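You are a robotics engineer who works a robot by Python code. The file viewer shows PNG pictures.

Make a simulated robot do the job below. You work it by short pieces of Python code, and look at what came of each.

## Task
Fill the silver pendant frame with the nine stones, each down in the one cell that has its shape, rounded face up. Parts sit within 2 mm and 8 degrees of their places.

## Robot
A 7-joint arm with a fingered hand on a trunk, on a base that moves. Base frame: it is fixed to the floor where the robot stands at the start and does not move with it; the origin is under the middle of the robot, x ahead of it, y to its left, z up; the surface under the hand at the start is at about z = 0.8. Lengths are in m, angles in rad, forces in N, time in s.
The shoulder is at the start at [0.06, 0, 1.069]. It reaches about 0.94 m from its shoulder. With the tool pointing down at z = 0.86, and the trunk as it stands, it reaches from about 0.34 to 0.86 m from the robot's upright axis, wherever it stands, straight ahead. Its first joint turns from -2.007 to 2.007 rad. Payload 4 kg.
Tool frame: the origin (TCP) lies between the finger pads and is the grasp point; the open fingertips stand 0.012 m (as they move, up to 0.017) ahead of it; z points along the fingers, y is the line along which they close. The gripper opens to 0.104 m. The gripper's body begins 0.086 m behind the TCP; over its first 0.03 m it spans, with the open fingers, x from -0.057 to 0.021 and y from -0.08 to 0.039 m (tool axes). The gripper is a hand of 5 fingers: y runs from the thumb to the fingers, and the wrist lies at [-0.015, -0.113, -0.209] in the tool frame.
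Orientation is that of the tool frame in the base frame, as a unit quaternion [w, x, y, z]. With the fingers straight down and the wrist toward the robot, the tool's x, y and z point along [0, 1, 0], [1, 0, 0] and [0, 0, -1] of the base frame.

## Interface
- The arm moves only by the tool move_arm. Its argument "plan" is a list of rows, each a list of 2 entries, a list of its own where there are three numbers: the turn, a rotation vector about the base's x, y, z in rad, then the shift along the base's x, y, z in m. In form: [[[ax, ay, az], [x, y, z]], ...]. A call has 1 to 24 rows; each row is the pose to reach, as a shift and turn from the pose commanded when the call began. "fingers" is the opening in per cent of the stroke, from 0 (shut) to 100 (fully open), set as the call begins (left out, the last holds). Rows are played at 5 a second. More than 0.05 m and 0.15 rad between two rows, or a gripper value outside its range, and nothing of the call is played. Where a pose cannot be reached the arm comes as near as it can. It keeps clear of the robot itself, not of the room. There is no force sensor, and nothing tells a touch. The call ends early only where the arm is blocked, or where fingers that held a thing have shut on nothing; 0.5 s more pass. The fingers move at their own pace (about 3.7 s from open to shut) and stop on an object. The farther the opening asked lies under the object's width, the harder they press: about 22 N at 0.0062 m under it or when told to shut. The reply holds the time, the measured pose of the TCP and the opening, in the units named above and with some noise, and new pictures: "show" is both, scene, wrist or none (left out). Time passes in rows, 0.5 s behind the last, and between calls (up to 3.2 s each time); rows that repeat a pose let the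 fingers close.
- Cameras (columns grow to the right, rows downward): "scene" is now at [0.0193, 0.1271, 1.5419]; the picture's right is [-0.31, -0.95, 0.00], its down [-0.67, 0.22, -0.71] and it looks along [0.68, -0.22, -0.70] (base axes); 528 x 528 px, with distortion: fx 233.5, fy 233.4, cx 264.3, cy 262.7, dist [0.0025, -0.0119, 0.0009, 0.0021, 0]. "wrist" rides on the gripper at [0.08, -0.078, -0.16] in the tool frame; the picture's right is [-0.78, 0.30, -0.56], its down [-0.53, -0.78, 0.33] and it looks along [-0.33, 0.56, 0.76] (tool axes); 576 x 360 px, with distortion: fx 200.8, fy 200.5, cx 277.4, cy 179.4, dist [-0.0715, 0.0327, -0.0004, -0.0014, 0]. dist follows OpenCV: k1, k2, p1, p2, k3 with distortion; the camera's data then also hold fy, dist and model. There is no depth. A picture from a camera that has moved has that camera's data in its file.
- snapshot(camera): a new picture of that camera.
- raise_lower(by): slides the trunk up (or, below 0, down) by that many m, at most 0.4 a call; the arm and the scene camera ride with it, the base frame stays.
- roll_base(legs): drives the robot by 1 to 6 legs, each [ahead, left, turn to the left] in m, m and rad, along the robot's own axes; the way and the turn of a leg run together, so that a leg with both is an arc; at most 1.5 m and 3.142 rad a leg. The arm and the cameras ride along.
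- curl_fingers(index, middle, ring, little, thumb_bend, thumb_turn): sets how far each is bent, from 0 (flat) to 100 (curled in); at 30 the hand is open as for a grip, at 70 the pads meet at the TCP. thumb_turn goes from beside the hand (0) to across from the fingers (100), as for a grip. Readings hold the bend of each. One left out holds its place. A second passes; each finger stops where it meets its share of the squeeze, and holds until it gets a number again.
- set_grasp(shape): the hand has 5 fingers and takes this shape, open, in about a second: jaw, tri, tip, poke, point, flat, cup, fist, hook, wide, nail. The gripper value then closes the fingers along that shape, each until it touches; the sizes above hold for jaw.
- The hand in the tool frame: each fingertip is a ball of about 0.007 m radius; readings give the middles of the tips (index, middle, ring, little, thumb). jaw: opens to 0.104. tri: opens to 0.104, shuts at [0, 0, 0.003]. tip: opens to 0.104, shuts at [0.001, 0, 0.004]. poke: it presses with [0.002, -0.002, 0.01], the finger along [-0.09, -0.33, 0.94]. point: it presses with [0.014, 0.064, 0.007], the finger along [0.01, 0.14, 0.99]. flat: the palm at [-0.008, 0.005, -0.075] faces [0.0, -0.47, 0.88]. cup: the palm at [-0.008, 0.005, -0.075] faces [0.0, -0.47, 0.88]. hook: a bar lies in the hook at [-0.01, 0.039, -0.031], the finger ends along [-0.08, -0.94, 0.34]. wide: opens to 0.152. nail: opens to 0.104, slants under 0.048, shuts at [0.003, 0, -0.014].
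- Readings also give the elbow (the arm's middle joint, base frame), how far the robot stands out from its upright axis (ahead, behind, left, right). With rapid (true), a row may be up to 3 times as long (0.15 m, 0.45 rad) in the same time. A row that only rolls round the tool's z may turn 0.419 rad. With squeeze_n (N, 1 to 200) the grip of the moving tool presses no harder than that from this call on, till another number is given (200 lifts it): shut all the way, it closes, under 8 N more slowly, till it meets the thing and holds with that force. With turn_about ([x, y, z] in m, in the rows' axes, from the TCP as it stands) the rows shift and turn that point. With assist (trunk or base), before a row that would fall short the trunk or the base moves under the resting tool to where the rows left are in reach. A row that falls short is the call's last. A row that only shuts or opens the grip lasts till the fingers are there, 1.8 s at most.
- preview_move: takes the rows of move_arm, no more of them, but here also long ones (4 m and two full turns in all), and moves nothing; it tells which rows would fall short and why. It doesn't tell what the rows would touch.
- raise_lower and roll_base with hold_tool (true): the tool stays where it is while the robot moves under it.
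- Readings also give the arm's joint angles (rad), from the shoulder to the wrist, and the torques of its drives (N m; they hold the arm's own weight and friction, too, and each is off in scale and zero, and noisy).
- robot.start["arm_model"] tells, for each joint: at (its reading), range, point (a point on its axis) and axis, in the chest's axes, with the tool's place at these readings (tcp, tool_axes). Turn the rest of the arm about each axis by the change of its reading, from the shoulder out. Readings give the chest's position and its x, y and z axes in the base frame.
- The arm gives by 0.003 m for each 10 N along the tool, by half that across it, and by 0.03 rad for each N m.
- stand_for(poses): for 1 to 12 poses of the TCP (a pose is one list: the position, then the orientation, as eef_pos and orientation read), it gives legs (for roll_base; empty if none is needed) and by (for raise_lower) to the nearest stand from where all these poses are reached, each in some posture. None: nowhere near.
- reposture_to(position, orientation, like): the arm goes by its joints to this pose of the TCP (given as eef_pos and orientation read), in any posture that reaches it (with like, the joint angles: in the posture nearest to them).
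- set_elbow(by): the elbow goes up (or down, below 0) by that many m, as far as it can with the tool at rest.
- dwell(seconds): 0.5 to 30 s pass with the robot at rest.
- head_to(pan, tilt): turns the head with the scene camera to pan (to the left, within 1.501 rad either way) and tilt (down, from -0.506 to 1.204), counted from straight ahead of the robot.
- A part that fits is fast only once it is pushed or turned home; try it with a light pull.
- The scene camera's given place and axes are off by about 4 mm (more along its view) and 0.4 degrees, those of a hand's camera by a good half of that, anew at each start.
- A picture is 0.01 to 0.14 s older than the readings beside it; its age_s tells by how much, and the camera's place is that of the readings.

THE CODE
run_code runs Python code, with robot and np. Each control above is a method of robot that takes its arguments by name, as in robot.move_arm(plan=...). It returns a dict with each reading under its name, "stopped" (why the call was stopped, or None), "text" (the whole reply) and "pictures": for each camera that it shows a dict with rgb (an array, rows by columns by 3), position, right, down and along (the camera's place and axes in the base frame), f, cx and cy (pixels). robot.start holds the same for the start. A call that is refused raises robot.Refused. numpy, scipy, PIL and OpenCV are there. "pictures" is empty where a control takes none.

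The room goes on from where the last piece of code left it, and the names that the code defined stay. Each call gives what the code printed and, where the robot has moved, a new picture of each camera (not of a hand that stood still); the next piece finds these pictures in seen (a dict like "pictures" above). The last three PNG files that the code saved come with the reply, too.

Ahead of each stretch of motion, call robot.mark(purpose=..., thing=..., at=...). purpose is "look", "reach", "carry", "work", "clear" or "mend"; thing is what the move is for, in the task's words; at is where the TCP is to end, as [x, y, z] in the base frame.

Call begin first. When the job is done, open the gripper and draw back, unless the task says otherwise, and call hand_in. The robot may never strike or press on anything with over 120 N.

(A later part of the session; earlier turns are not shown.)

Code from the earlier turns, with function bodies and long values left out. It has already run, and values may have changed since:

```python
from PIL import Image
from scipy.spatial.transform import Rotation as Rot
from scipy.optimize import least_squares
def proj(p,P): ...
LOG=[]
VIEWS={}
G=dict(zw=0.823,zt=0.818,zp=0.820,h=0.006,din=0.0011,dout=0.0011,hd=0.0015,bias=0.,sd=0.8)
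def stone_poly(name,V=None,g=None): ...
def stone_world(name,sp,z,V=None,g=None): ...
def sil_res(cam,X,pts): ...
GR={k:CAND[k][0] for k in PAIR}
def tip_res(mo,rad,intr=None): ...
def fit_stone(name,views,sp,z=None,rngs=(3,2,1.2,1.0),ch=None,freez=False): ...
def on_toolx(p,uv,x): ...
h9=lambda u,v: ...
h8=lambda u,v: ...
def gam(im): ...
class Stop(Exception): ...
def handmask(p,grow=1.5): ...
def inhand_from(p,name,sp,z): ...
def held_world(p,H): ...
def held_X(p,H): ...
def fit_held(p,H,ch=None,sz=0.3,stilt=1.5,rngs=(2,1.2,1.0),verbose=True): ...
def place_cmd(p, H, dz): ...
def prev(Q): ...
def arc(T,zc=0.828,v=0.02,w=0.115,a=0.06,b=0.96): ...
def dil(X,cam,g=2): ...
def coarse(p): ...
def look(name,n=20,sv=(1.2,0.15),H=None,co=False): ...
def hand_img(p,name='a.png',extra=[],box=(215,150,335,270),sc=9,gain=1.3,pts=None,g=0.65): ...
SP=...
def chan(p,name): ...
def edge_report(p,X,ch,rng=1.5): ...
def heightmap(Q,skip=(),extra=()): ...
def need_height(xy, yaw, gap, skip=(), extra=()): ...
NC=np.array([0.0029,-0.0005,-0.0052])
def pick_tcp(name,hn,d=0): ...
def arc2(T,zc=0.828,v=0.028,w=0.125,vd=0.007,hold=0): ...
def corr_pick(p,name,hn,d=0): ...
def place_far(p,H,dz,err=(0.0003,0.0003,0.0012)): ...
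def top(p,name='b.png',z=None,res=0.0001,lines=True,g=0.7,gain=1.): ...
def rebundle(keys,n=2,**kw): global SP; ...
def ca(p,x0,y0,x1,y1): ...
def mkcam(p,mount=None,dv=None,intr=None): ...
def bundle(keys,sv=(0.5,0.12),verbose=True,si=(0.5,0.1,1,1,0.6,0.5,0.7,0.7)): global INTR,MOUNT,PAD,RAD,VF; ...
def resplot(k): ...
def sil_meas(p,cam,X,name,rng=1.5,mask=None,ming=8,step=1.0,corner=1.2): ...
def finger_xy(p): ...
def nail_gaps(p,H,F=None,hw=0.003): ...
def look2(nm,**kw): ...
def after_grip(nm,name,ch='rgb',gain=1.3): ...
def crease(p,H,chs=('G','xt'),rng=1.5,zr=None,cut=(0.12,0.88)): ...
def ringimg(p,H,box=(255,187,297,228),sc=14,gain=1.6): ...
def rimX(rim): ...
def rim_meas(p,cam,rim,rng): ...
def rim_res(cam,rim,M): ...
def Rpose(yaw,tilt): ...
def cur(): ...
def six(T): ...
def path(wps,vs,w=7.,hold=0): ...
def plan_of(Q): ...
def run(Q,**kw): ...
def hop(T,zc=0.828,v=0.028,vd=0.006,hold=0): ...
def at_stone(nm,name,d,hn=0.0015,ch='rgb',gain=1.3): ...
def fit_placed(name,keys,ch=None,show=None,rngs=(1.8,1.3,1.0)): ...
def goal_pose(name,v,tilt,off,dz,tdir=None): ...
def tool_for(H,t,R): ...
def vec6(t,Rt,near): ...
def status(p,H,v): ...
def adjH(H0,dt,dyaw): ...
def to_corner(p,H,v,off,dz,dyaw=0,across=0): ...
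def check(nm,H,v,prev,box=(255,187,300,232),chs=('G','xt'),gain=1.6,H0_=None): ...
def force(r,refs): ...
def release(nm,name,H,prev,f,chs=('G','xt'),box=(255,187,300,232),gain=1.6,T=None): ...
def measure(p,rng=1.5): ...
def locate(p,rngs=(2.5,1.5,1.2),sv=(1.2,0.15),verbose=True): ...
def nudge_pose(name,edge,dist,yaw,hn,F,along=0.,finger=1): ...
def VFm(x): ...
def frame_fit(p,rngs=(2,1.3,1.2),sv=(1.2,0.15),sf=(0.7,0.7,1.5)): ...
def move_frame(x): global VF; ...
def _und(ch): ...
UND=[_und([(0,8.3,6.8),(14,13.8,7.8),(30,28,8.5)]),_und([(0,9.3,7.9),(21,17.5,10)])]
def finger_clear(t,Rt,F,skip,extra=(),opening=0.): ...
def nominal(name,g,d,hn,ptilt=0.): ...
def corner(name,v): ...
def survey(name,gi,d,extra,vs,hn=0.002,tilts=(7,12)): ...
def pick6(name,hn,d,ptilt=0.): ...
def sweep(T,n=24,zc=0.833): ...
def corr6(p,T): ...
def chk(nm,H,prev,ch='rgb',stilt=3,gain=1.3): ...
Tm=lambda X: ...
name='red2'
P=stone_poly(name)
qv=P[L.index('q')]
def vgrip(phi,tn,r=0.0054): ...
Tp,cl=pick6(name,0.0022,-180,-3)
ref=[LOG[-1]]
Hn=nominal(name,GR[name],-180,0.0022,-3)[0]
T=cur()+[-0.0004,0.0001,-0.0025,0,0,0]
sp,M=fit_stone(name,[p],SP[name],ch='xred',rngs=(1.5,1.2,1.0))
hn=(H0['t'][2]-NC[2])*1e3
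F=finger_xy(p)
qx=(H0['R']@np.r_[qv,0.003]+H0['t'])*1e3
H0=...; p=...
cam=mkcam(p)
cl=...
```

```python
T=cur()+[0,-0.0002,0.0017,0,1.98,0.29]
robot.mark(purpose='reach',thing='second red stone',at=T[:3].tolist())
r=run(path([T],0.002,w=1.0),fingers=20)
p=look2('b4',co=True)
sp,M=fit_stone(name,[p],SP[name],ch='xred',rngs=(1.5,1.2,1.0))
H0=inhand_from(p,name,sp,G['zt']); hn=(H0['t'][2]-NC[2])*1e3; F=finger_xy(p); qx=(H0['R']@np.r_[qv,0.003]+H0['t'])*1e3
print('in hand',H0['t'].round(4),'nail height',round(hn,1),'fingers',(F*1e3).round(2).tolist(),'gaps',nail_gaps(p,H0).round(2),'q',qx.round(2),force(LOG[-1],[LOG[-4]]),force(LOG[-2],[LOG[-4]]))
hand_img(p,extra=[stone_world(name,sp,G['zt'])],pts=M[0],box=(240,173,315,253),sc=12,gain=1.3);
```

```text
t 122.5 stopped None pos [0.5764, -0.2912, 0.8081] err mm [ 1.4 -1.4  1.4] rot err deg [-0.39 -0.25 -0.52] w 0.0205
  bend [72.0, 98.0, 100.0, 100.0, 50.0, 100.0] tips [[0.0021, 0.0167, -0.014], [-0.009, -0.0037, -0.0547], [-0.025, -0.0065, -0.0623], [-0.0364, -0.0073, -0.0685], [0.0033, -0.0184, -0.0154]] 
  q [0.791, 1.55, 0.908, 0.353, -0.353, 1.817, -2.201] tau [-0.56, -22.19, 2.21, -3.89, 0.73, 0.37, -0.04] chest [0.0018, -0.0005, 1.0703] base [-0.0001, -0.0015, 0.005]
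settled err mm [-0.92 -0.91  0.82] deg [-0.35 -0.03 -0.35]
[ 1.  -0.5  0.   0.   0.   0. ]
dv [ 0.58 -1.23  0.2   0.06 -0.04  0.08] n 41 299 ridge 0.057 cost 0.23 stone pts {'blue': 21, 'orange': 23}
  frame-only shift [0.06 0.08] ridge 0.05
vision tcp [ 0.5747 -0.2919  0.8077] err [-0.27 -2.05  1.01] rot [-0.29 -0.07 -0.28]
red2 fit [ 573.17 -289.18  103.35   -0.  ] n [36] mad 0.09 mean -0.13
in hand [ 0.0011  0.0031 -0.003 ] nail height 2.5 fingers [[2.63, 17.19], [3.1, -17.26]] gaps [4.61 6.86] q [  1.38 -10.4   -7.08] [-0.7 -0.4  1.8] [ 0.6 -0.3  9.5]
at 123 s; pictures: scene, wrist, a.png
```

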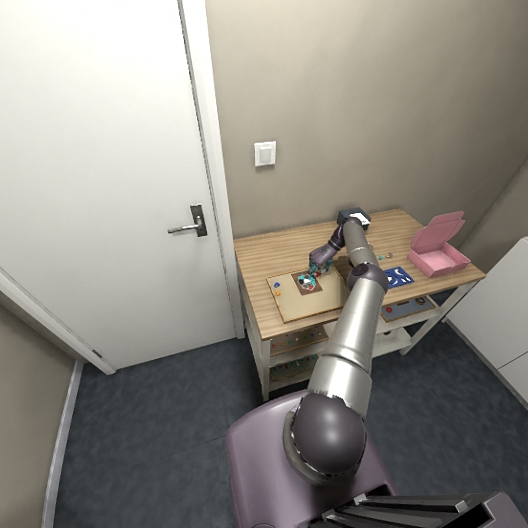

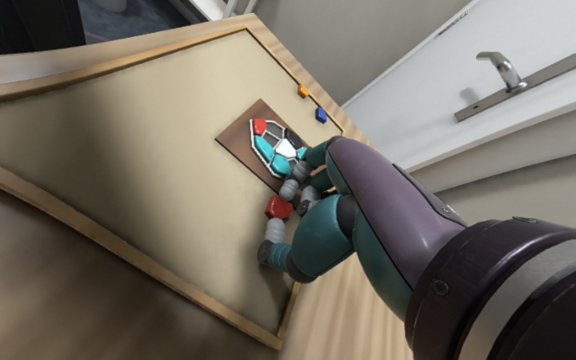

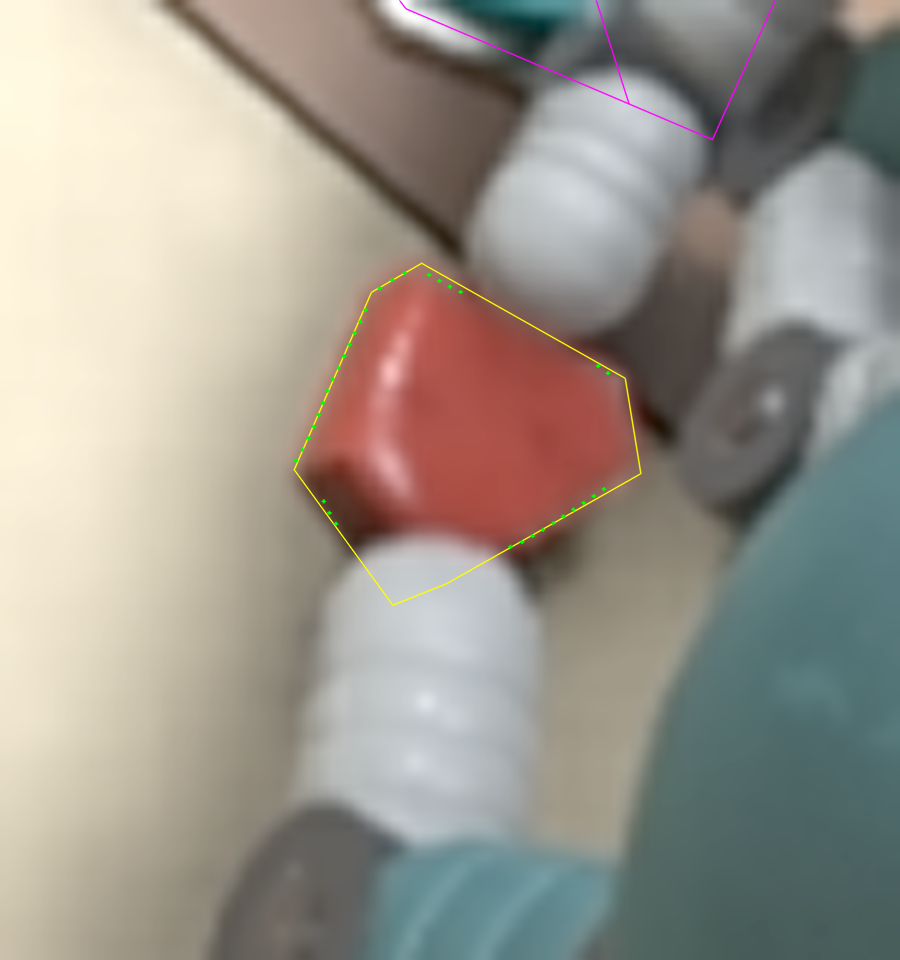

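```python
SP[name]=sp
T=cur()+[0.0015,0.0002,0,0,0,0]
r=run(path([T],0.001))
p=look2('b5',co=True)
sp,M=fit_stone(name,[p],SP[name],ch='xred',rngs=(1.5,1.2,1.0))
H0=inhand_from(p,name,sp,G['zt']); hn=(H0['t'][2]-NC[2])*1e3; F=finger_xy(p); qx=(H0['R']@np.r_[qv,0.003]+H0['t'])*1e3
print('in hand',H0['t'].round(4),'nail height',round(hn,1),'fingers',(F*1e3).round(2).tolist(),'gaps',nail_gaps(p,H0).round(2),'q',qx.round(2))
if 1.2<hn<3.0 and -0.3<F[1,0]*1e3-qx[0]<1.1:
    r=run(np.array([cur()]),fingers=0,squeeze_n=5); SP[name]=sp
    p,H0=after_grip('b6',name,ch='xred'); print('q',((H0['R']@np.r_[qv,0.003]+H0['t'])*1e3).round(2))
else: hand_img(p,extra=[stone_world(name,sp,G['zt'])],pts=M[0],box=(240,173,315,253),sc=12,gain=1.3)
```

```text
t 123.6 stopped None pos [0.5768, -0.2903, 0.8067] err mm [ 0.3 -0.7  0. ] rot err deg [-0.51 -0.15 -0.52] w 0.0205
  bend [72.0, 94.0, 96.0, 97.0, 50.0, 100.0] tips [[0.0021, 0.0167, -0.014], [-0.0092, -0.0039, -0.0496], [-0.0237, -0.0069, -0.0574], [-0.036, -0.0072, -0.063], [0.0023, -0.0184, -0.016]] 
  q [0.78, 1.555, 0.906, 0.333, -0.353, 1.826, -2.203] tau [0.11, -23.67, 2.29, -3.96, 0.78, 0.36, 0.03] chest [0.0019, -0.0005, 1.0703] base [-0.0001, -0.0015, 0.005]
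settled err mm [-0.45 -1.33  0.84] deg [-0.32 -0.09 -0.36]
[ 0.5 -0.5  0.   0.   0.   0. ]
dv [ 0.23 -0.76  0.07  0.05  0.07  0.1 ] n 39 296 ridge 0.064 cost 0.21 stone pts {'blue': 21, 'orange': 24}
  frame-only shift [0.07 0.07] ridge 0.049
vision tcp [ 0.5763 -0.2917  0.8076] err [-0.16 -2.02  0.9 ] rot [-0.28 -0.02 -0.26]
red2 fit [ 575.   -289.05  104.35   -0.  ] n [39] mad 0.12 mean -0.14
in hand [ 0.0009  0.003  -0.0031] nail height 2.4 fingers [[2.66, 17.17], [2.39, -17.23]] gaps [4.69 6.71] q [  0.95 -10.52  -7.2 ]
at 124 s; pictures: scene, wrist, a.png
```

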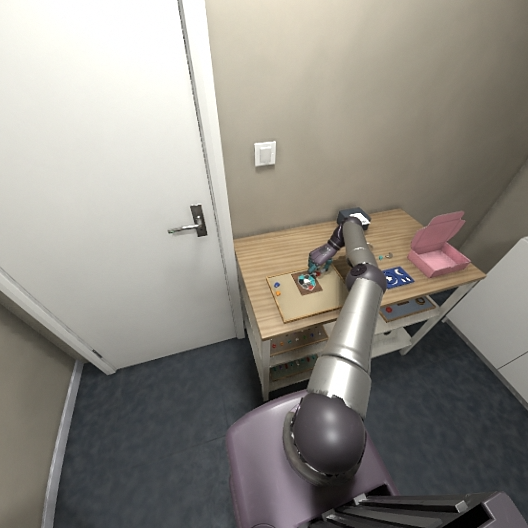

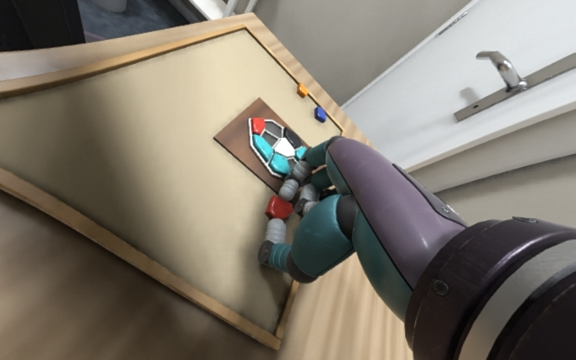

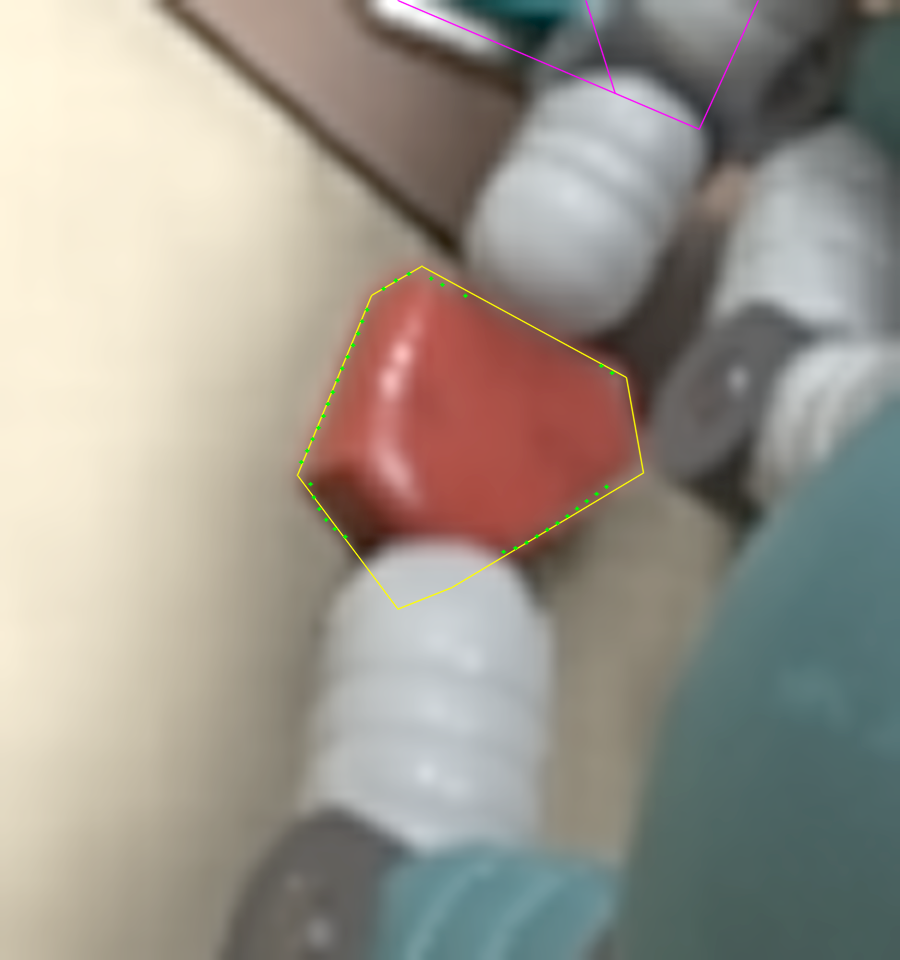

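```python
SP[name]=sp; v='c'; tilt=14
Tg=vec6(*tool_for(H0,*goal_pose(name,v,tilt,0.001,0.0035)),-8)
robot.mark(purpose='carry',thing='second red stone',at=Tg[:3].tolist())
r=run(path([cur()+[0,0,0.012,0,0,0]],0.003),fingers=0,squeeze_n=5)
box=(255,185,302,232)
p,Hx=chk('b6',H0,'b5',ch='xred',stilt=2); print('q',((Hx['R']@np.r_[qv,0.003]+Hx['t'])*1e3).round(2)); edge_report(VIEWS['b5'],held_X(VIEWS['b5'],H0),'xred'); edge_report(p,held_X(p,H0),'xred')
```

```text
t 125.1 stopped None pos [0.5768, -0.2902, 0.8186] err mm [ 0.3 -0.6 -0.1] rot err deg [-0.04 -0.23 -0.41] w 0.0191
  bend [72.0, 97.0, 98.0, 99.0, 50.0, 100.0] tips [[0.003, 0.0164, -0.014], [-0.0086, -0.0041, -0.0525], [-0.0253, -0.0058, -0.06], [-0.0359, -0.0069, -0.0655], [0.0032, -0.018, -0.015]] 
  q [0.784, 1.539, 0.911, 0.337, -0.344, 1.841, -2.194] tau [0.12, -23.36, 2.47, -4.34, 0.87, 0.64, 0.0] chest [0.0024, -0.0006, 1.0692] base [-0.0001, -0.0015, 0.005]
settled err mm [-1.41 -0.31  0.05] deg [ 0.14 -0.08 -0.45]
[ 2. -1.  0.  0.  0.  0.]
dv [ 1.4  -1.45  0.2   0.03 -0.02  0.17] n 43 300 ridge 0.056 cost 0.24 stone pts {'blue': 21, 'orange': 22}
  frame-only shift [0.08 0.06] ridge 0.04
vision tcp [ 0.5765 -0.2913  0.8189] err [ 0.07 -1.7   0.25] rot [ 0.17 -0.09 -0.28]
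[[2.77, 16.27], [3.66, -17.77]]
corner off: xyz [  3.72 -27.78   5.7 ] along 19.04 across -20.56 turn 104.33 base z {'o': 5.5, 'q': 5.5, 'd': 5.7, 'c': 5.7, 'b': 5.6}
in-hand change (tool axes) [ 0.7  -0.33 -0.11  1.23  4.84  4.7 ] n 34 mad 0.18
corner off: xyz [  3.49 -29.01   4.64] along 19.56 across -21.71 turn 100.06 base z {'o': 6.8, 'q': 5.9, 'd': 4.4, 'c': 4.6, 'b': 6.4}
xred n-65: k=14 off=-0.02 ang=-2.3 sd=0.41 | n-149: k=5 off=-0.82 ang=24.7 sd=0.42 | n154: k=14 off=0.17 ang=0.5 sd=0.03 | n54: k=14 off=-0.57 ang=7.1 sd=0.07 | n6: k=6 off=0.26 ang=1.5 sd=0.06
[4.27 6.97]
q [  2.77 -10.8   -7.66]
xred n-59: k=14 off=-0.36 ang=1.5 sd=0.26 | n-143: k=5 off=0.06 ang=-8.8 sd=0.15 | n158: k=14 off=-0.08 ang=-0.7 sd=0.05 | n61: k=18 off=-0.33 ang=1.3 sd=0.03 | n10: k=6 off=-0.15 ang=-1.0 sd=0.10
xred n-59: k=14 off=-0.04 ang=-2.1 sd=0.23 | n158: k=14 off=0.87 ang=-3.7 sd=0.04 | n61: k=18 off=-1.16 ang=0.0 sd=0.06 | n10: k=6 off=-1.05 ang=1.4 sd=0.09
at 125 s; pictures: scene, wrist, a.png
```

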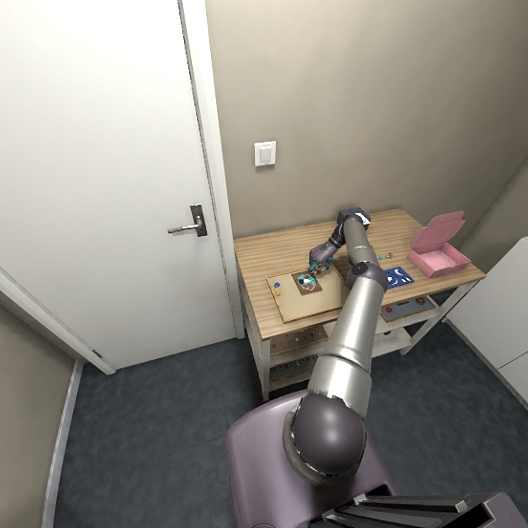

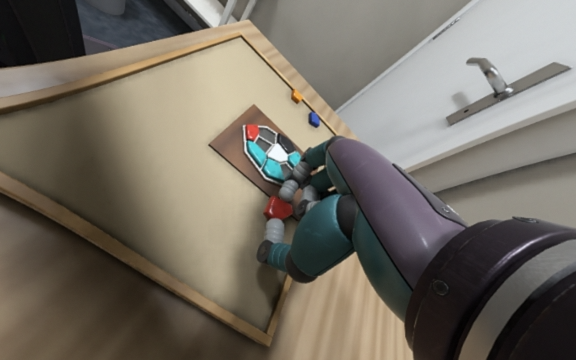

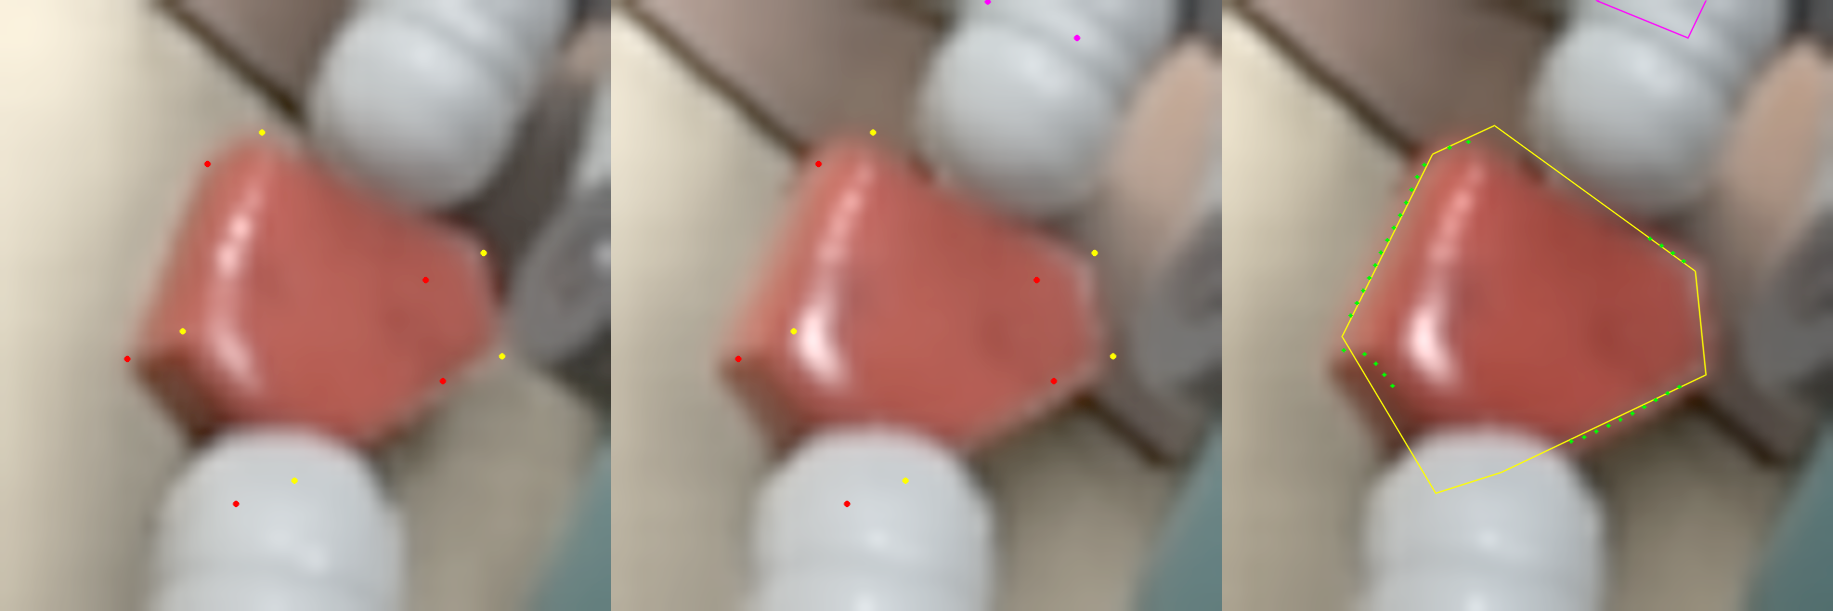

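```python
Ha=adjH(H0,(0.65,-0.7,0.1),2.2)
for ch in ('red2','rgb'):
    edge_report(VIEWS['b5'],held_X(VIEWS['b5'],H0),ch); edge_report(p,held_X(p,Ha),ch); Hb=fit_held(VIEWS['b5'],H0,ch=ch,stilt=1); Hx=fit_held(p,Ha,ch=ch,stilt=1)
print(nail_gaps(p,Ha).round(2),nail_gaps(p,Hx).round(2))
F=finger_xy(p)
for v_,tl,td in (('c',12,None),('c',15,None),('c',15,-25),('c',18,None),('cb',14,None),('b',14,None),('b',14,25),('b',18,None)):
    t_,R_=goal_pose(name,v_,tl,0.001,-0.001,tdir=td)
    print(v_,tl,td,vec6(*tool_for(Ha,t_,R_),-8).round(4),[finger_clear(*tool_for(Ha,*goal_pose(name,v_,tl,o_,dz,tdir=td)),F,[name],(),op) for o_,dz,op in((0.001,-0.001,0),(0,-0.0018,0),(0,-0.0018,0.002))],((np.c_[P,np.zeros(5)]@R_.T+t_)[:,2]*1e3-G['zw']*1e3).round(1))
Image.fromarray(np.hstack([ringimg(VIEWS['b5'],H0,box=box,gain=1.2,sc=13),ringimg(p,Ha,box=box,gain=1.2,sc=13),ringimg(p,Hx,box=box,gain=1.2,sc=13)])).save('a.png')
```

```text
red2 n-59: k=8 off=-0.54 ang=4.4 sd=0.33 | n-143: k=9 off=0.24 ang=4.1 sd=0.22 | n158: k=14 off=0.13 ang=2.1 sd=0.06 | n61: k=7 off=-0.34 ang=-1.3 sd=0.92
red2 n-62: k=11 off=-0.86 ang=2.6 sd=0.29 | n-145: k=7 off=1.24 ang=-0.6 sd=0.06 | n155: k=12 off=-0.25 ang=0.5 sd=0.29 | n59: k=9 off=0.15 ang=-5.9 sd=0.83 | n8: k=5 off=-1.19 ang=1.0 sd=0.09
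in-hand change (tool axes) [ 0.26 -0.09  0.06 -0.13 -0.14 -3.6 ] n 36 mad 0.08
in-hand change (tool axes) [ 0.53 -0.76  0.1   0.07  0.31 -6.5 ] n 25 mad 0.27
rgb n-59: k=14 off=-0.07 ang=5.6 sd=0.35 | n-143: k=10 off=0.34 ang=-0.2 sd=0.43 | n158: k=14 off=0.14 ang=2.1 sd=0.06 | n61: k=18 off=-0.05 ang=1.7 sd=0.37 | n10: k=6 off=-0.12 ang=-5.9 sd=0.18
rgb n-62: k=15 off=0.48 ang=-2.5 sd=0.55 | n-145: k=12 off=0.82 ang=6.3 sd=0.34 | n155: k=14 off=-0.14 ang=2.0 sd=0.36 | n59: k=17 off=-0.24 ang=1.9 sd=0.41 | n8: k=6 off=0.27 ang=2.3 sd=0.13
in-hand change (tool axes) [ 0.18 -0.1  -0.02 -0.28 -0.12 -3.34] n 43 mad 0.08
in-hand change (tool axes) [ 0.12 -0.95 -0.22 -4.65 -0.61 -2.63] n 42 mad 0.17
[4.53 6.56] [5.26 5.63]
c 12 None [ 0.568  -0.2393  0.8156 -4.4469  6.4096  5.104 ] [[3.4, 1.1], [2.5, 0.3], [2.2, 0.5]] [ 4.5  4.3 -0.1 -1.   1.3]
c 15 None [ 0.568  -0.2393  0.8164 -4.5073  8.1419  7.5513] [[3.6, 2.3], [2.6, 1.6], [2.3, 1.6]] [ 5.8  5.6  0.1 -1.   1.8]
c 15 -25 [ 0.568  -0.2394  0.8162 -4.4069  5.8418  8.8908] [[3.2, 2.6], [2.4, 1.9], [2.0, 1.9]] [ 5.3  5.7  0.4 -1.   1. ]
c 18 None [ 0.5681 -0.2394  0.8171 -4.568   9.8759  9.9974] [[3.6, 3.6], [2.8, 2.9], [2.4, 2.7]] [ 7.1  6.9  0.3 -1.   2.4]
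cb 14 None [ 0.5677 -0.2402  0.8153 -4.0889 -1.8797  9.2332] [[2.2, 0.9], [1.4, 0.5], [1.0, 0.0]] [ 2.6  4.4  1.1 -0.7 -1.3]
b 14 None [ 0.5681 -0.2409  0.8163 -3.7967 -9.3162  6.1592] [[3.1, 0.1], [2.3, -0.5], [1.9, -0.9]] [ 1.7  4.5  3.9  2.2 -1. ]
b 14 25 [ 0.568  -0.2409  0.8162 -3.9079 -6.4247  7.9787] [[2.9, 0.9], [2.0, 0.3], [1.7, -0.1]] [ 2.3  4.8  3.   1.2 -1. ]
b 18 None [  0.5682  -0.2409   0.8174  -3.6785 -11.844    9.2533] [[3.2, 1.5], [2.3, 0.9], [2.0, 0.5]] [ 2.4  6.   5.3  3.1 -1. ]
at 125 s; pictures: a.png
```

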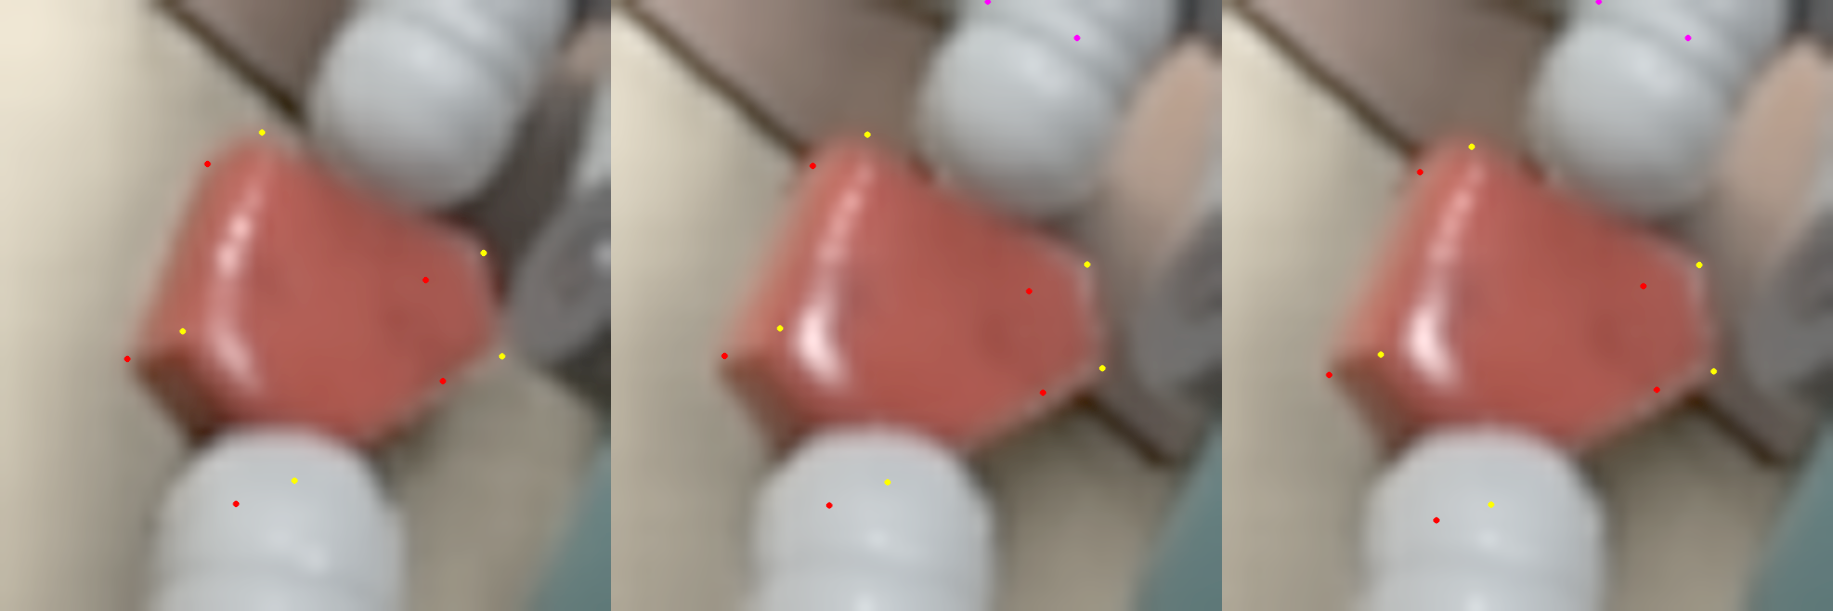

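```python
sp0=np.array([0.57255,-0.2902,106.2])
for k,h in (('b1',inhand_from(VIEWS['b1'],name,sp0,G['zt'])),('b2',inhand_from(VIEWS['b2'],name,sp0,G['zt'])),('b3',inhand_from(VIEWS['b3'],name,sp0,G['zt'])),('b5',adjH(H0,(0.1,0,0),-2.5)),('b6',adjH(H0,(0.9,-1.0,0.1),-1))):
    print(k)
    for ch in ('xred','red2','rgb'): edge_report(VIEWS[k],held_X(VIEWS[k],h),ch)
Image.fromarray(np.hstack([ringimg(VIEWS['b3'],inhand_from(VIEWS['b3'],name,sp0,G['zt']),box=box,gain=1.2,sc=13),ringimg(VIEWS['b5'],adjH(H0,(0.1,0,0),-2.5),box=box,gain=1.2,sc=13),ringimg(p,h,box=box,gain=1.2,sc=13)])).save('a.png')
```

```text
b1
xred n-58: k=17 off=-0.16 ang=0.4 sd=0.07 | n158: k=14 off=-0.13 ang=-1.8 sd=0.06 | n64: k=17 off=-0.12 ang=0.8 sd=0.09 | n10: k=6 off=-0.11 ang=0.6 sd=0.12
red2 n-142: k=11 off=0.18 ang=-0.1 sd=0.05 | n158: k=14 off=0.12 ang=0.4 sd=0.11 | n64: k=6 off=-0.14 ang=-1.7 sd=0.06
rgb n-58: k=17 off=0.16 ang=-0.1 sd=0.21 | n-142: k=11 off=0.18 ang=-0.1 sd=0.05 | n158: k=14 off=0.13 ang=0.4 sd=0.12 | n64: k=17 off=0.16 ang=1.1 sd=0.36 | n10: k=6 off=0.14 ang=-5.2 sd=0.12
b2
xred n-57: k=17 off=-0.20 ang=0.1 sd=0.11 | n158: k=15 off=-0.04 ang=-2.1 sd=0.05 | n63: k=17 off=0.01 ang=0.8 sd=0.07 | n10: k=6 off=-0.25 ang=-3.7 sd=0.06
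red2 n-57: k=6 off=0.01 ang=5.5 sd=0.30 | n-142: k=12 off=0.25 ang=-0.5 sd=0.03 | n158: k=15 off=0.22 ang=0.2 sd=0.04 | n63: k=8 off=-0.71 ang=-4.2 sd=0.30
rgb n-57: k=17 off=0.14 ang=3.4 sd=0.36 | n-142: k=12 off=0.26 ang=-0.5 sd=0.03 | n158: k=15 off=0.23 ang=0.2 sd=0.04 | n63: k=17 off=0.20 ang=1.5 sd=0.12 | n10: k=6 off=0.06 ang=-1.7 sd=0.33
b3
xred n-57: k=17 off=-0.04 ang=0.3 sd=0.09 | n159: k=15 off=-0.27 ang=-1.5 sd=0.07 | n63: k=17 off=-0.04 ang=1.0 sd=0.06 | n11: k=6 off=-0.07 ang=-1.8 sd=0.06
red2 n-57: k=9 off=-0.38 ang=1.6 sd=0.49 | n-142: k=12 off=0.14 ang=-0.3 sd=0.09 | n159: k=15 off=-0.02 ang=0.6 sd=0.07
rgb n-57: k=17 off=0.27 ang=1.6 sd=0.48 | n-142: k=12 off=0.15 ang=-0.5 sd=0.08 | n159: k=15 off=-0.02 ang=0.7 sd=0.07 | n63: k=17 off=0.13 ang=1.3 sd=0.10 | n11: k=6 off=0.02 ang=-5.3 sd=0.34
b5
xred n-56: k=14 off=-0.17 ang=-1.1 sd=0.23 | n-141: k=5 off=-0.10 ang=-6.7 sd=0.16 | n160: k=15 off=-0.14 ang=-3.3 sd=0.05 | n64: k=17 off=-0.36 ang=-1.1 sd=0.02 | n12: k=6 off=-0.09 ang=0.2 sd=0.12
red2 n-56: k=9 off=-0.26 ang=2.3 sd=0.34 | n-141: k=9 off=0.03 ang=4.7 sd=0.30 | n160: k=15 off=0.04 ang=-0.4 sd=0.06 | n64: k=6 off=0.42 ang=7.1 sd=0.35
rgb n-56: k=15 off=0.15 ang=3.1 sd=0.42 | n-141: k=10 off=0.19 ang=-1.2 sd=0.55 | n160: k=15 off=0.05 ang=-0.3 sd=0.06 | n64: k=17 off=-0.22 ang=0.7 sd=0.20 | n12: k=6 off=0.01 ang=-4.6 sd=0.16
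b6
xred n-58: k=13 off=0.12 ang=-4.6 sd=0.20 | n158: k=15 off=0.02 ang=-5.0 sd=0.05 | n63: k=18 off=-0.23 ang=-0.7 sd=0.06 | n11: k=6 off=0.09 ang=0.8 sd=0.09
red2 n-58: k=10 off=-0.61 ang=-0.0 sd=0.15 | n-142: k=9 off=0.59 ang=3.7 sd=0.69 | n158: k=15 off=-0.16 ang=1.5 sd=0.51 | n63: k=7 off=0.79 ang=2.2 sd=0.54 | n11: k=6 off=-0.88 ang=-1.9 sd=0.08
rgb n-58: k=15 off=0.73 ang=-3.4 sd=0.43 | n-142: k=12 off=0.53 ang=2.3 sd=0.32 | n158: k=15 off=-0.31 ang=-1.7 sd=0.33 | n63: k=18 off=-0.22 ang=1.1 sd=0.41 | n11: k=6 off=0.59 ang=0.0 sd=0.13
at 125 s; pictures: a.png
```

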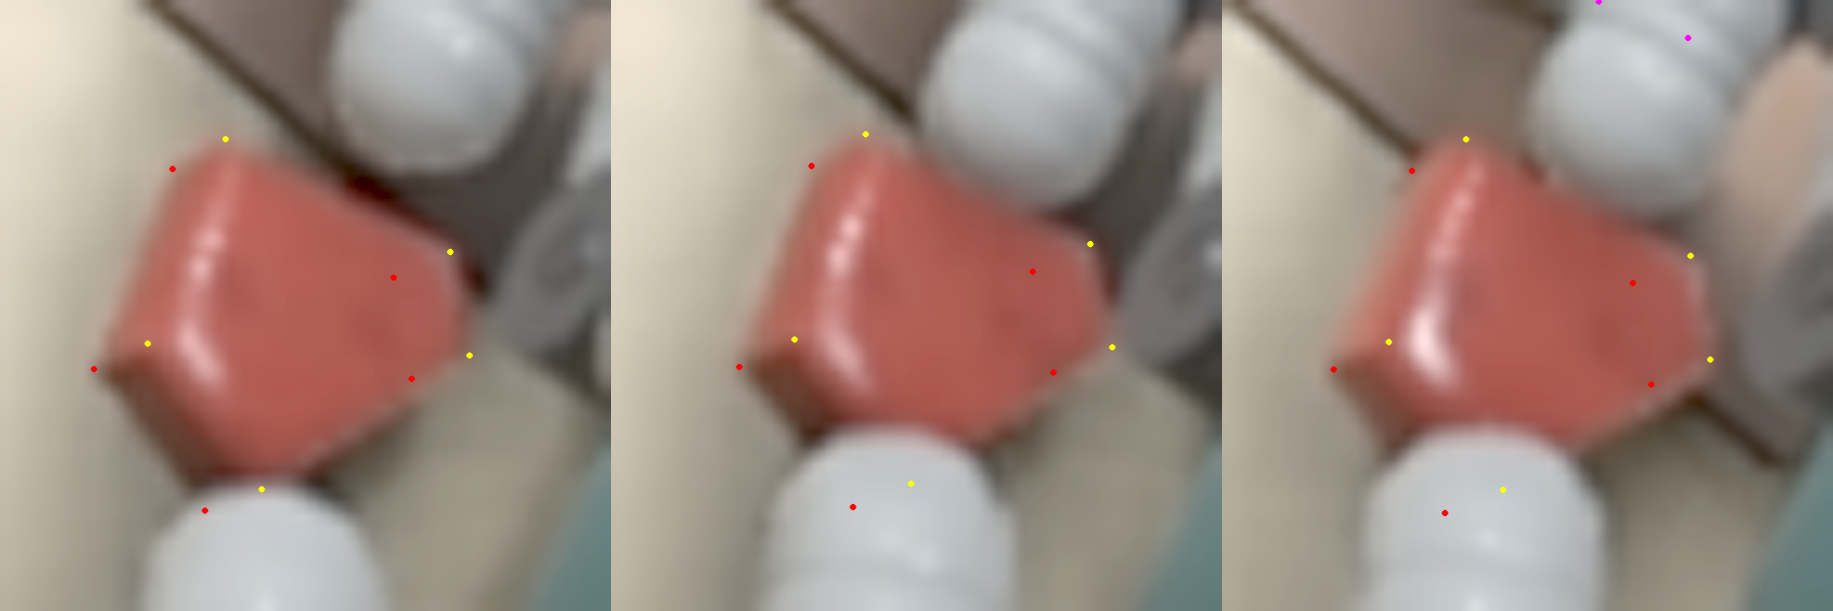

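```python
H=adjH(H0,(0.95,-0.95,0.1),1.3); v='c'; tilt=14.5; td=-27
Tg=vec6(*tool_for(H,*goal_pose(name,v,tilt,0.001,0.0035,tdir=td)),-8)-[0,0,0.0008,0,0,0]
robot.mark(purpose='carry',thing='second red stone',at=Tg[:3].tolist())
c=cur(); A=c+0.15*(Tg-c); A[2]=0.826; Mid=c+0.6*(Tg-c); Mid[2]=0.831; B=c+0.985*(Tg-c); B[2]=Tg[2]+0.007
Q=path([A,Mid,B,Tg],[0.015,0.02,0.015,0.004],w=7.5)
def show_clear(Q,H,F):
    P=stone_poly(H['name']); out=[]
    for q in Q:
        Rt=Rpose(q[3],q[4:]); Xb=(np.c_[P,np.zeros(len(P))]@H['R'].T+H['t'])@Rt.T+q[:3]
        out.append(finger_clear(q[:3],Rt,F,[H['name']])+[((Xb[:,2]-G['zt']-heightmap(Xb[:,:2],[H['name']],())).min()*1e3).round(1)])
    out=np.array(out); print(len(Q),out.T); return out
o_=show_clear(Q,H,F); assert o_[:-2].min()>5
r=run(Q)
p=look2('b7',H=H,co=True); F=finger_xy(p); print((F*1e3).round(2).tolist()); status(p,H,v); frame_fit(p)
for ch in ('xred','rgb'): edge_report(p,held_X(p,H),ch)
Image.fromarray(np.hstack([ringimg(VIEWS[k],H,box=box,gain=1.3,sc=13) for k in('b6','b7')])).save('a.png')
```

```text
18 [[16.1 19.2 20.8 21.8 21.8 21.6 20.9 20.4 20.2 19.7 19.  18.1 17.2 16.2
  15.1 13.8  9.9  6.9]
 [14.6 18.5 20.2 21.4 22.5 23.5 23.9 23.8 24.1 21.  15.7 14.8 14.1 13.6
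  13.1 12.5  8.9  6. ]
 [13.2 15.7 17.2 18.1 18.6 16.9 13.6 19.8 14.6 14.3 14.5 13.4 13.1 12.
  12.  10.9  7.9  4.8]]
t 129.0 stopped None pos [0.5688, -0.2405, 0.8207] err mm [ 0.6 -0.8  0.9] rot err deg [ 0.13  0.28 -0.29] w 0.019
  bend [72.0, 97.0, 98.0, 99.0, 50.0, 100.0] tips [[0.0028, 0.0165, -0.0138], [-0.0086, -0.0041, -0.0525], [-0.0253, -0.0058, -0.06], [-0.0359, -0.0069, -0.0655], [0.002, -0.0184, -0.0154]] 
  q [0.866, 0.906, 0.447, 1.541, -0.077, 0.356, -0.454] tau [-0.33, -17.74, 2.45, -4.94, 0.14, -0.59, 0.03] chest [0.0021, -0.0002, 1.0689] base [-0.0001, -0.0015, 0.005]
settled err mm [ 0.08 -0.42  1.57] deg [ 0.1   0.05 -0.15]
[ 0.5 -0.5  0.   0.   0.   0. ]
dv [ 0.63 -0.46 -1.56 -0.11 -0.23  0.02] n 98 496 ridge 0.072 cost 0.42 stone pts {'blue': 95, 'orange': 116}
  frame-only shift [0.04 0.04] ridge 0.073
vision tcp [ 0.5689 -0.2405  0.8198] err [ 0.75 -0.84  0.01] rot [-0.01 -0.18 -0.13]
[[2.61, 16.7], [2.95, -17.72]]
corner off: xyz [-0.09 -0.29  2.74] along 0.1 across -0.29 turn -0.12 base z {'o': 8.9, 'q': 9.1, 'd': 4.0, 'c': 2.7, 'b': 4.9}
frame shift at pin mm, turn deg [-0.15 -0.05  0.11] dv [ 0.5  -0.58 -1.47 -0.05 -0.31 -0.01] n 100 ridge 0.066 cost 0.38
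xred n-61: k=13 off=0.35 ang=-0.4 sd=0.39 | n-144: k=10 off=1.17 ang=-0.4 sd=0.08 | n156: k=14 off=-1.15 ang=-2.3 sd=0.12 | n60: k=18 off=-0.43 ang=3.2 sd=0.07 | n9: k=6 off=0.44 ang=1.0 sd=0.07
rgb n-61: k=16 off=0.63 ang=-3.0 sd=0.54 | n-144: k=11 off=1.04 ang=2.5 sd=0.08 | n156: k=14 off=-0.13 ang=-0.7 sd=0.27 | n60: k=18 off=0.07 ang=4.6 sd=0.46 | n9: k=6 off=0.65 ang=1.7 sd=0.07
at 129 s; pictures: scene, wrist, a.png
```

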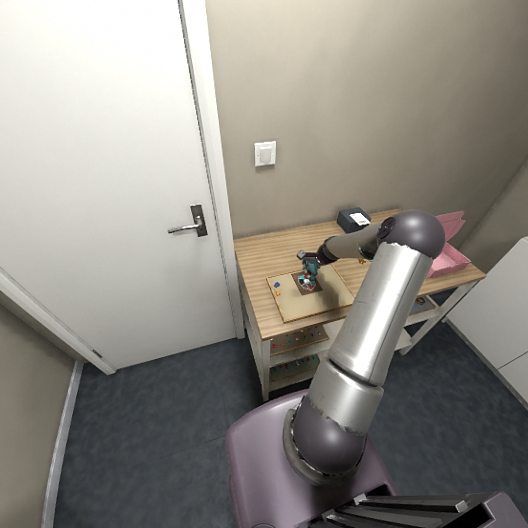

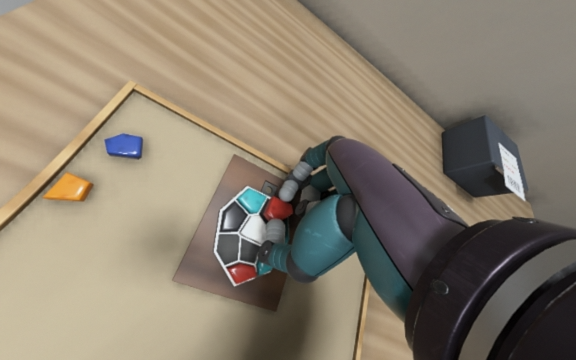

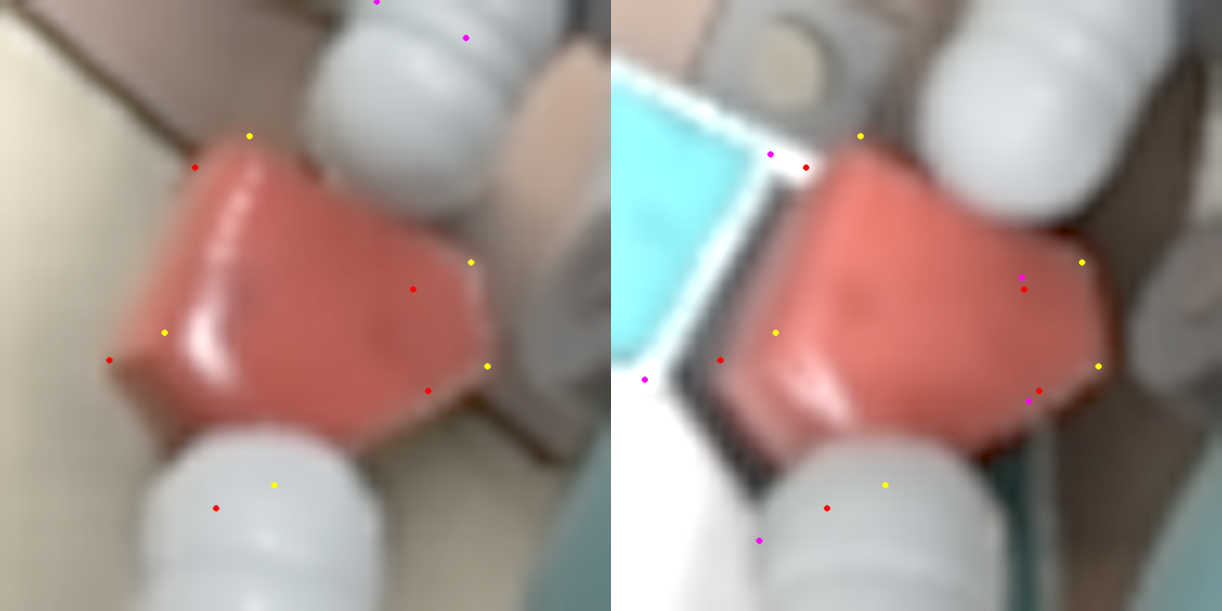

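```python
ims=[]; Hs_=[]
for ch,st,sz in (('rgb',1.5,0.3),('rgb',5,0.6),('xred',2,0.3)):
    Hx=fit_held(p,adjH(H,(-0.4,0,0),-1),ch=ch,sz=sz,stilt=st,rngs=(1.5,1.2,1.0)); Hs_.append(Hx)
    print(nail_gaps(p,Hx).round(2)); status(p,Hx,v); edge_report(p,held_X(p,Hx),ch)
    ims.append(hand_img(p,'a.png',extra=[held_X(p,Hx)],pts=Hx['M'],box=box,sc=13,gain=1.0))
Image.fromarray(np.hstack(ims)).save('a.png')
cam=mkcam(p); print(finger_clear(cam['t'],cam['Rt'],F,[name]), corner(name,v))
```

```text
in-hand change (tool axes) [ 0.36 -0.98 -0.3  -4.91 -0.72 -1.07] n 46 mad 0.17
[5.92 5.31]
corner off: xyz [-0.13 -0.15  4.05] along -0.02 across -0.19 turn 1.76 base z {'o': 8.4, 'q': 8.3, 'd': 4.7, 'c': 4.0, 'b': 5.9}
rgb n-59: k=15 off=-0.10 ang=-4.0 sd=0.30 | n-143: k=12 off=0.07 ang=-0.4 sd=0.41 | n156: k=15 off=0.10 ang=0.8 sd=0.20 | n63: k=18 off=0.42 ang=1.9 sd=0.43 | n8: k=6 off=0.43 ang=1.9 sd=0.10
in-hand change (tool axes) [ 0.61 -1.19 -0.91 -6.77 -1.83 -1.6 ] n 46 mad 0.15
[6.06 5.14]
corner off: xyz [ 0.05 -0.    5.19] along 0.04 across 0.03 turn 2.24 base z {'o': 8.6, 'q': 8.5, 'd': 5.7, 'c': 5.2, 'b': 6.6}
rgb n-59: k=15 off=0.03 ang=-1.2 sd=0.37 | n-143: k=12 off=0.03 ang=-0.9 sd=0.43 | n156: k=16 off=0.11 ang=1.0 sd=0.20 | n64: k=18 off=0.22 ang=0.9 sd=0.42 | n8: k=6 off=0.05 ang=2.4 sd=0.09
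in-hand change (tool axes) [-0.34 -0.6   0.05 -3.35 -8.73  0.11] n 44 mad 0.29
[5.7  5.66]
corner off: xyz [-0.13 -1.64  4.73] along 0.84 across -1.42 turn 0.92 base z {'o': 6.6, 'q': 8.2, 'd': 6.1, 'c': 4.7, 'b': 3.8}
xred n-61: k=9 off=-0.31 ang=0.8 sd=0.22 | n-141: k=9 off=0.37 ang=-1.5 sd=0.05 | n155: k=15 off=-0.25 ang=-1.6 sd=0.13 | n66: k=19 off=0.05 ang=-2.3 sd=0.09 | n10: k=6 off=-0.87 ang=-1.0 sd=0.08
[6.7, 5.5] (array([ 0.00876504, -0.01106104]), array([ 0.8174856 , -0.57594903]))
at 129 s; pictures: a.png
```

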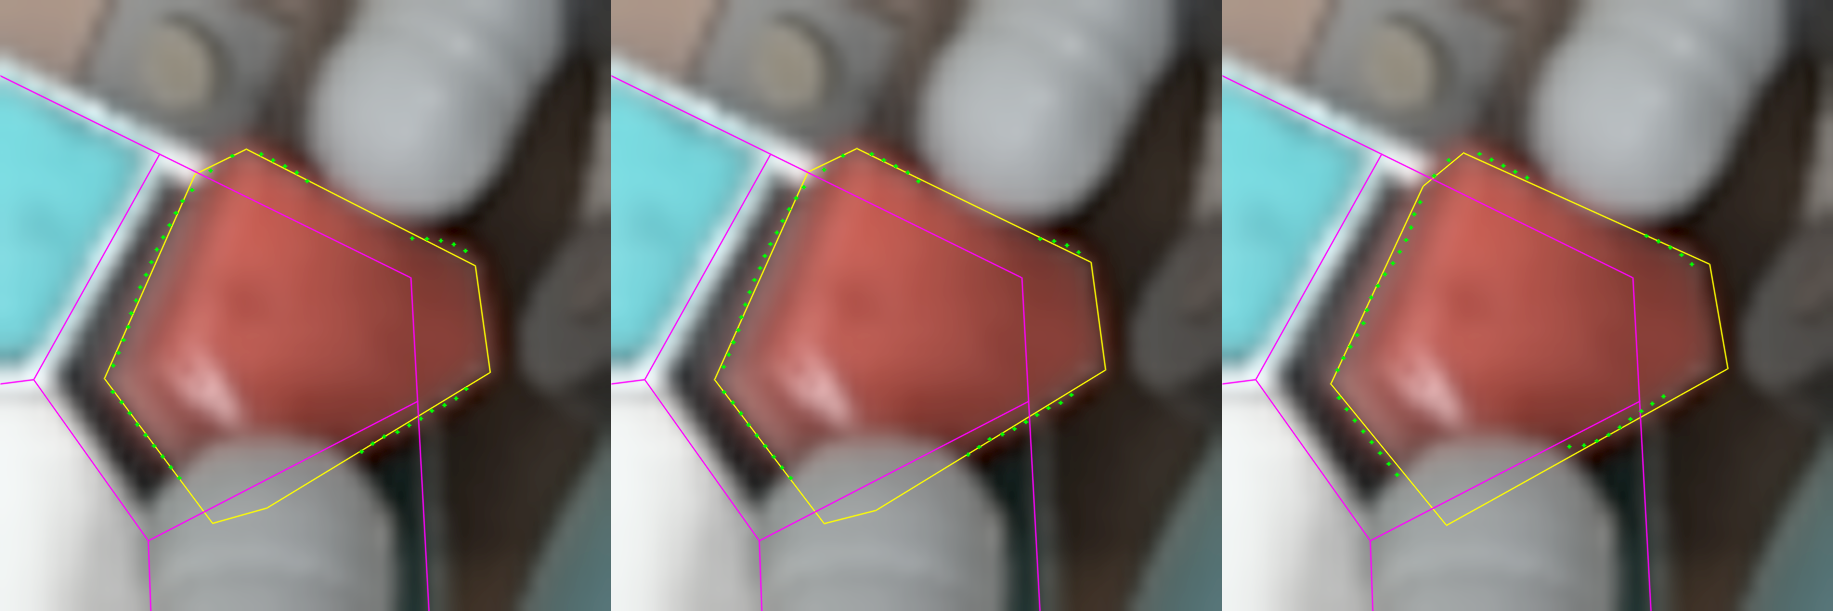

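```python
def fit_tied(p,H,ch='rgb',sig=(0.35,0.2,1.0,4,2,1.5),bias=(0.15,0.1),rngs=(1.6,1.2,1.0),keep=None):
    cam=mkcam(p); cz=np.array([0,0,0.003])
    def mk(x):
        dR=Rot.from_rotvec(np.radians(x[3:6])).as_matrix(); h=dict(H); h['R']=dR@H['R']; h['t']=H['t']+x[:3]*1e-3+H['R']@cz-h['R']@cz; return h
    x=np.r_[np.zeros(6),bias[0]]; F=finger_xy(p); tips=proj(cam,np.c_[F,[-0.0136,-0.0149]]@cam['Rt'].T+cam['t'])
    for rng in rngs:
        M=sil_meas(p,cam,held_X(p,mk(x)),ch,rng,p['mask'],ming=4); M=M[(np.linalg.norm(M[:,None]-tips,axis=2)>[9.3,10.5]).all(1)]
        if keep is not None: M=M[keep(M)]
        res=lambda x:sil_res(cam,held_X(p,mk(x)),M)-x[6]
        r=least_squares(lambda x:np.r_[res(x)/0.5,x[:6]/sig,(x[6]-bias[0])/bias[1]],x); x=r.x
    print('tied fit',x.round(2),'sd',np.sqrt(np.diag(np.linalg.inv(r.jac.T@r.jac))).round(2),'n',len(M),'mad',np.median(abs(res(x))).round(2)); h=mk(x); h['M']=M; return h
H5=fit_tied(VIEWS['b5'],adjH(H0,(0.1,0,0),-1.2),sig=(1,1,0.02,0.05,0.05,1.0))
H6=fit_tied(VIEWS['b6'],adjH(H5,(0.7,-0.7,0),2))
H7=fit_tied(p,adjH(H5,(0.26,-0.48,0),1)); status(p,H7,v); print(nail_gaps(VIEWS['b5'],H5).round(2),nail_gaps(p,H7).round(2))
Image.fromarray(np.hstack([hand_img(VIEWS[k],'a.png',extra=[held_X(VIEWS[k],h)],pts=h['M'],box=box,sc=13,gain=1.0) for k,h in(('b5',H5),('b6',H6),('b7',H7))])).save('a.png')
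```

```text
tied fit [-0.02 -0.14  0.    0.   -0.   -1.05  0.1 ] sd [0.11 0.14 0.02 0.05 0.05 0.73 0.07] n 39 mad 0.06
tied fit [-0.5  -0.23  0.69 -5.03 -0.76 -0.57  0.16] sd [0.19 0.17 0.38 2.42 1.69 0.86 0.07] n 40 mad 0.13
tied fit [-0.26 -0.16  0.45  5.08 -0.05  2.07  0.26] sd [0.19 0.17 0.38 1.79 1.51 0.84 0.08] n 41 mad 0.5
corner off: xyz [-0.45 -0.93  1.52] along 0.17 across -1.02 turn 0.59 base z {'o': 9.2, 'q': 9.9, 'd': 3.3, 'c': 1.5, 'b': 3.8}
[4.74 6.58] [5.12 6.57]
at 129 s; pictures: a.png
```

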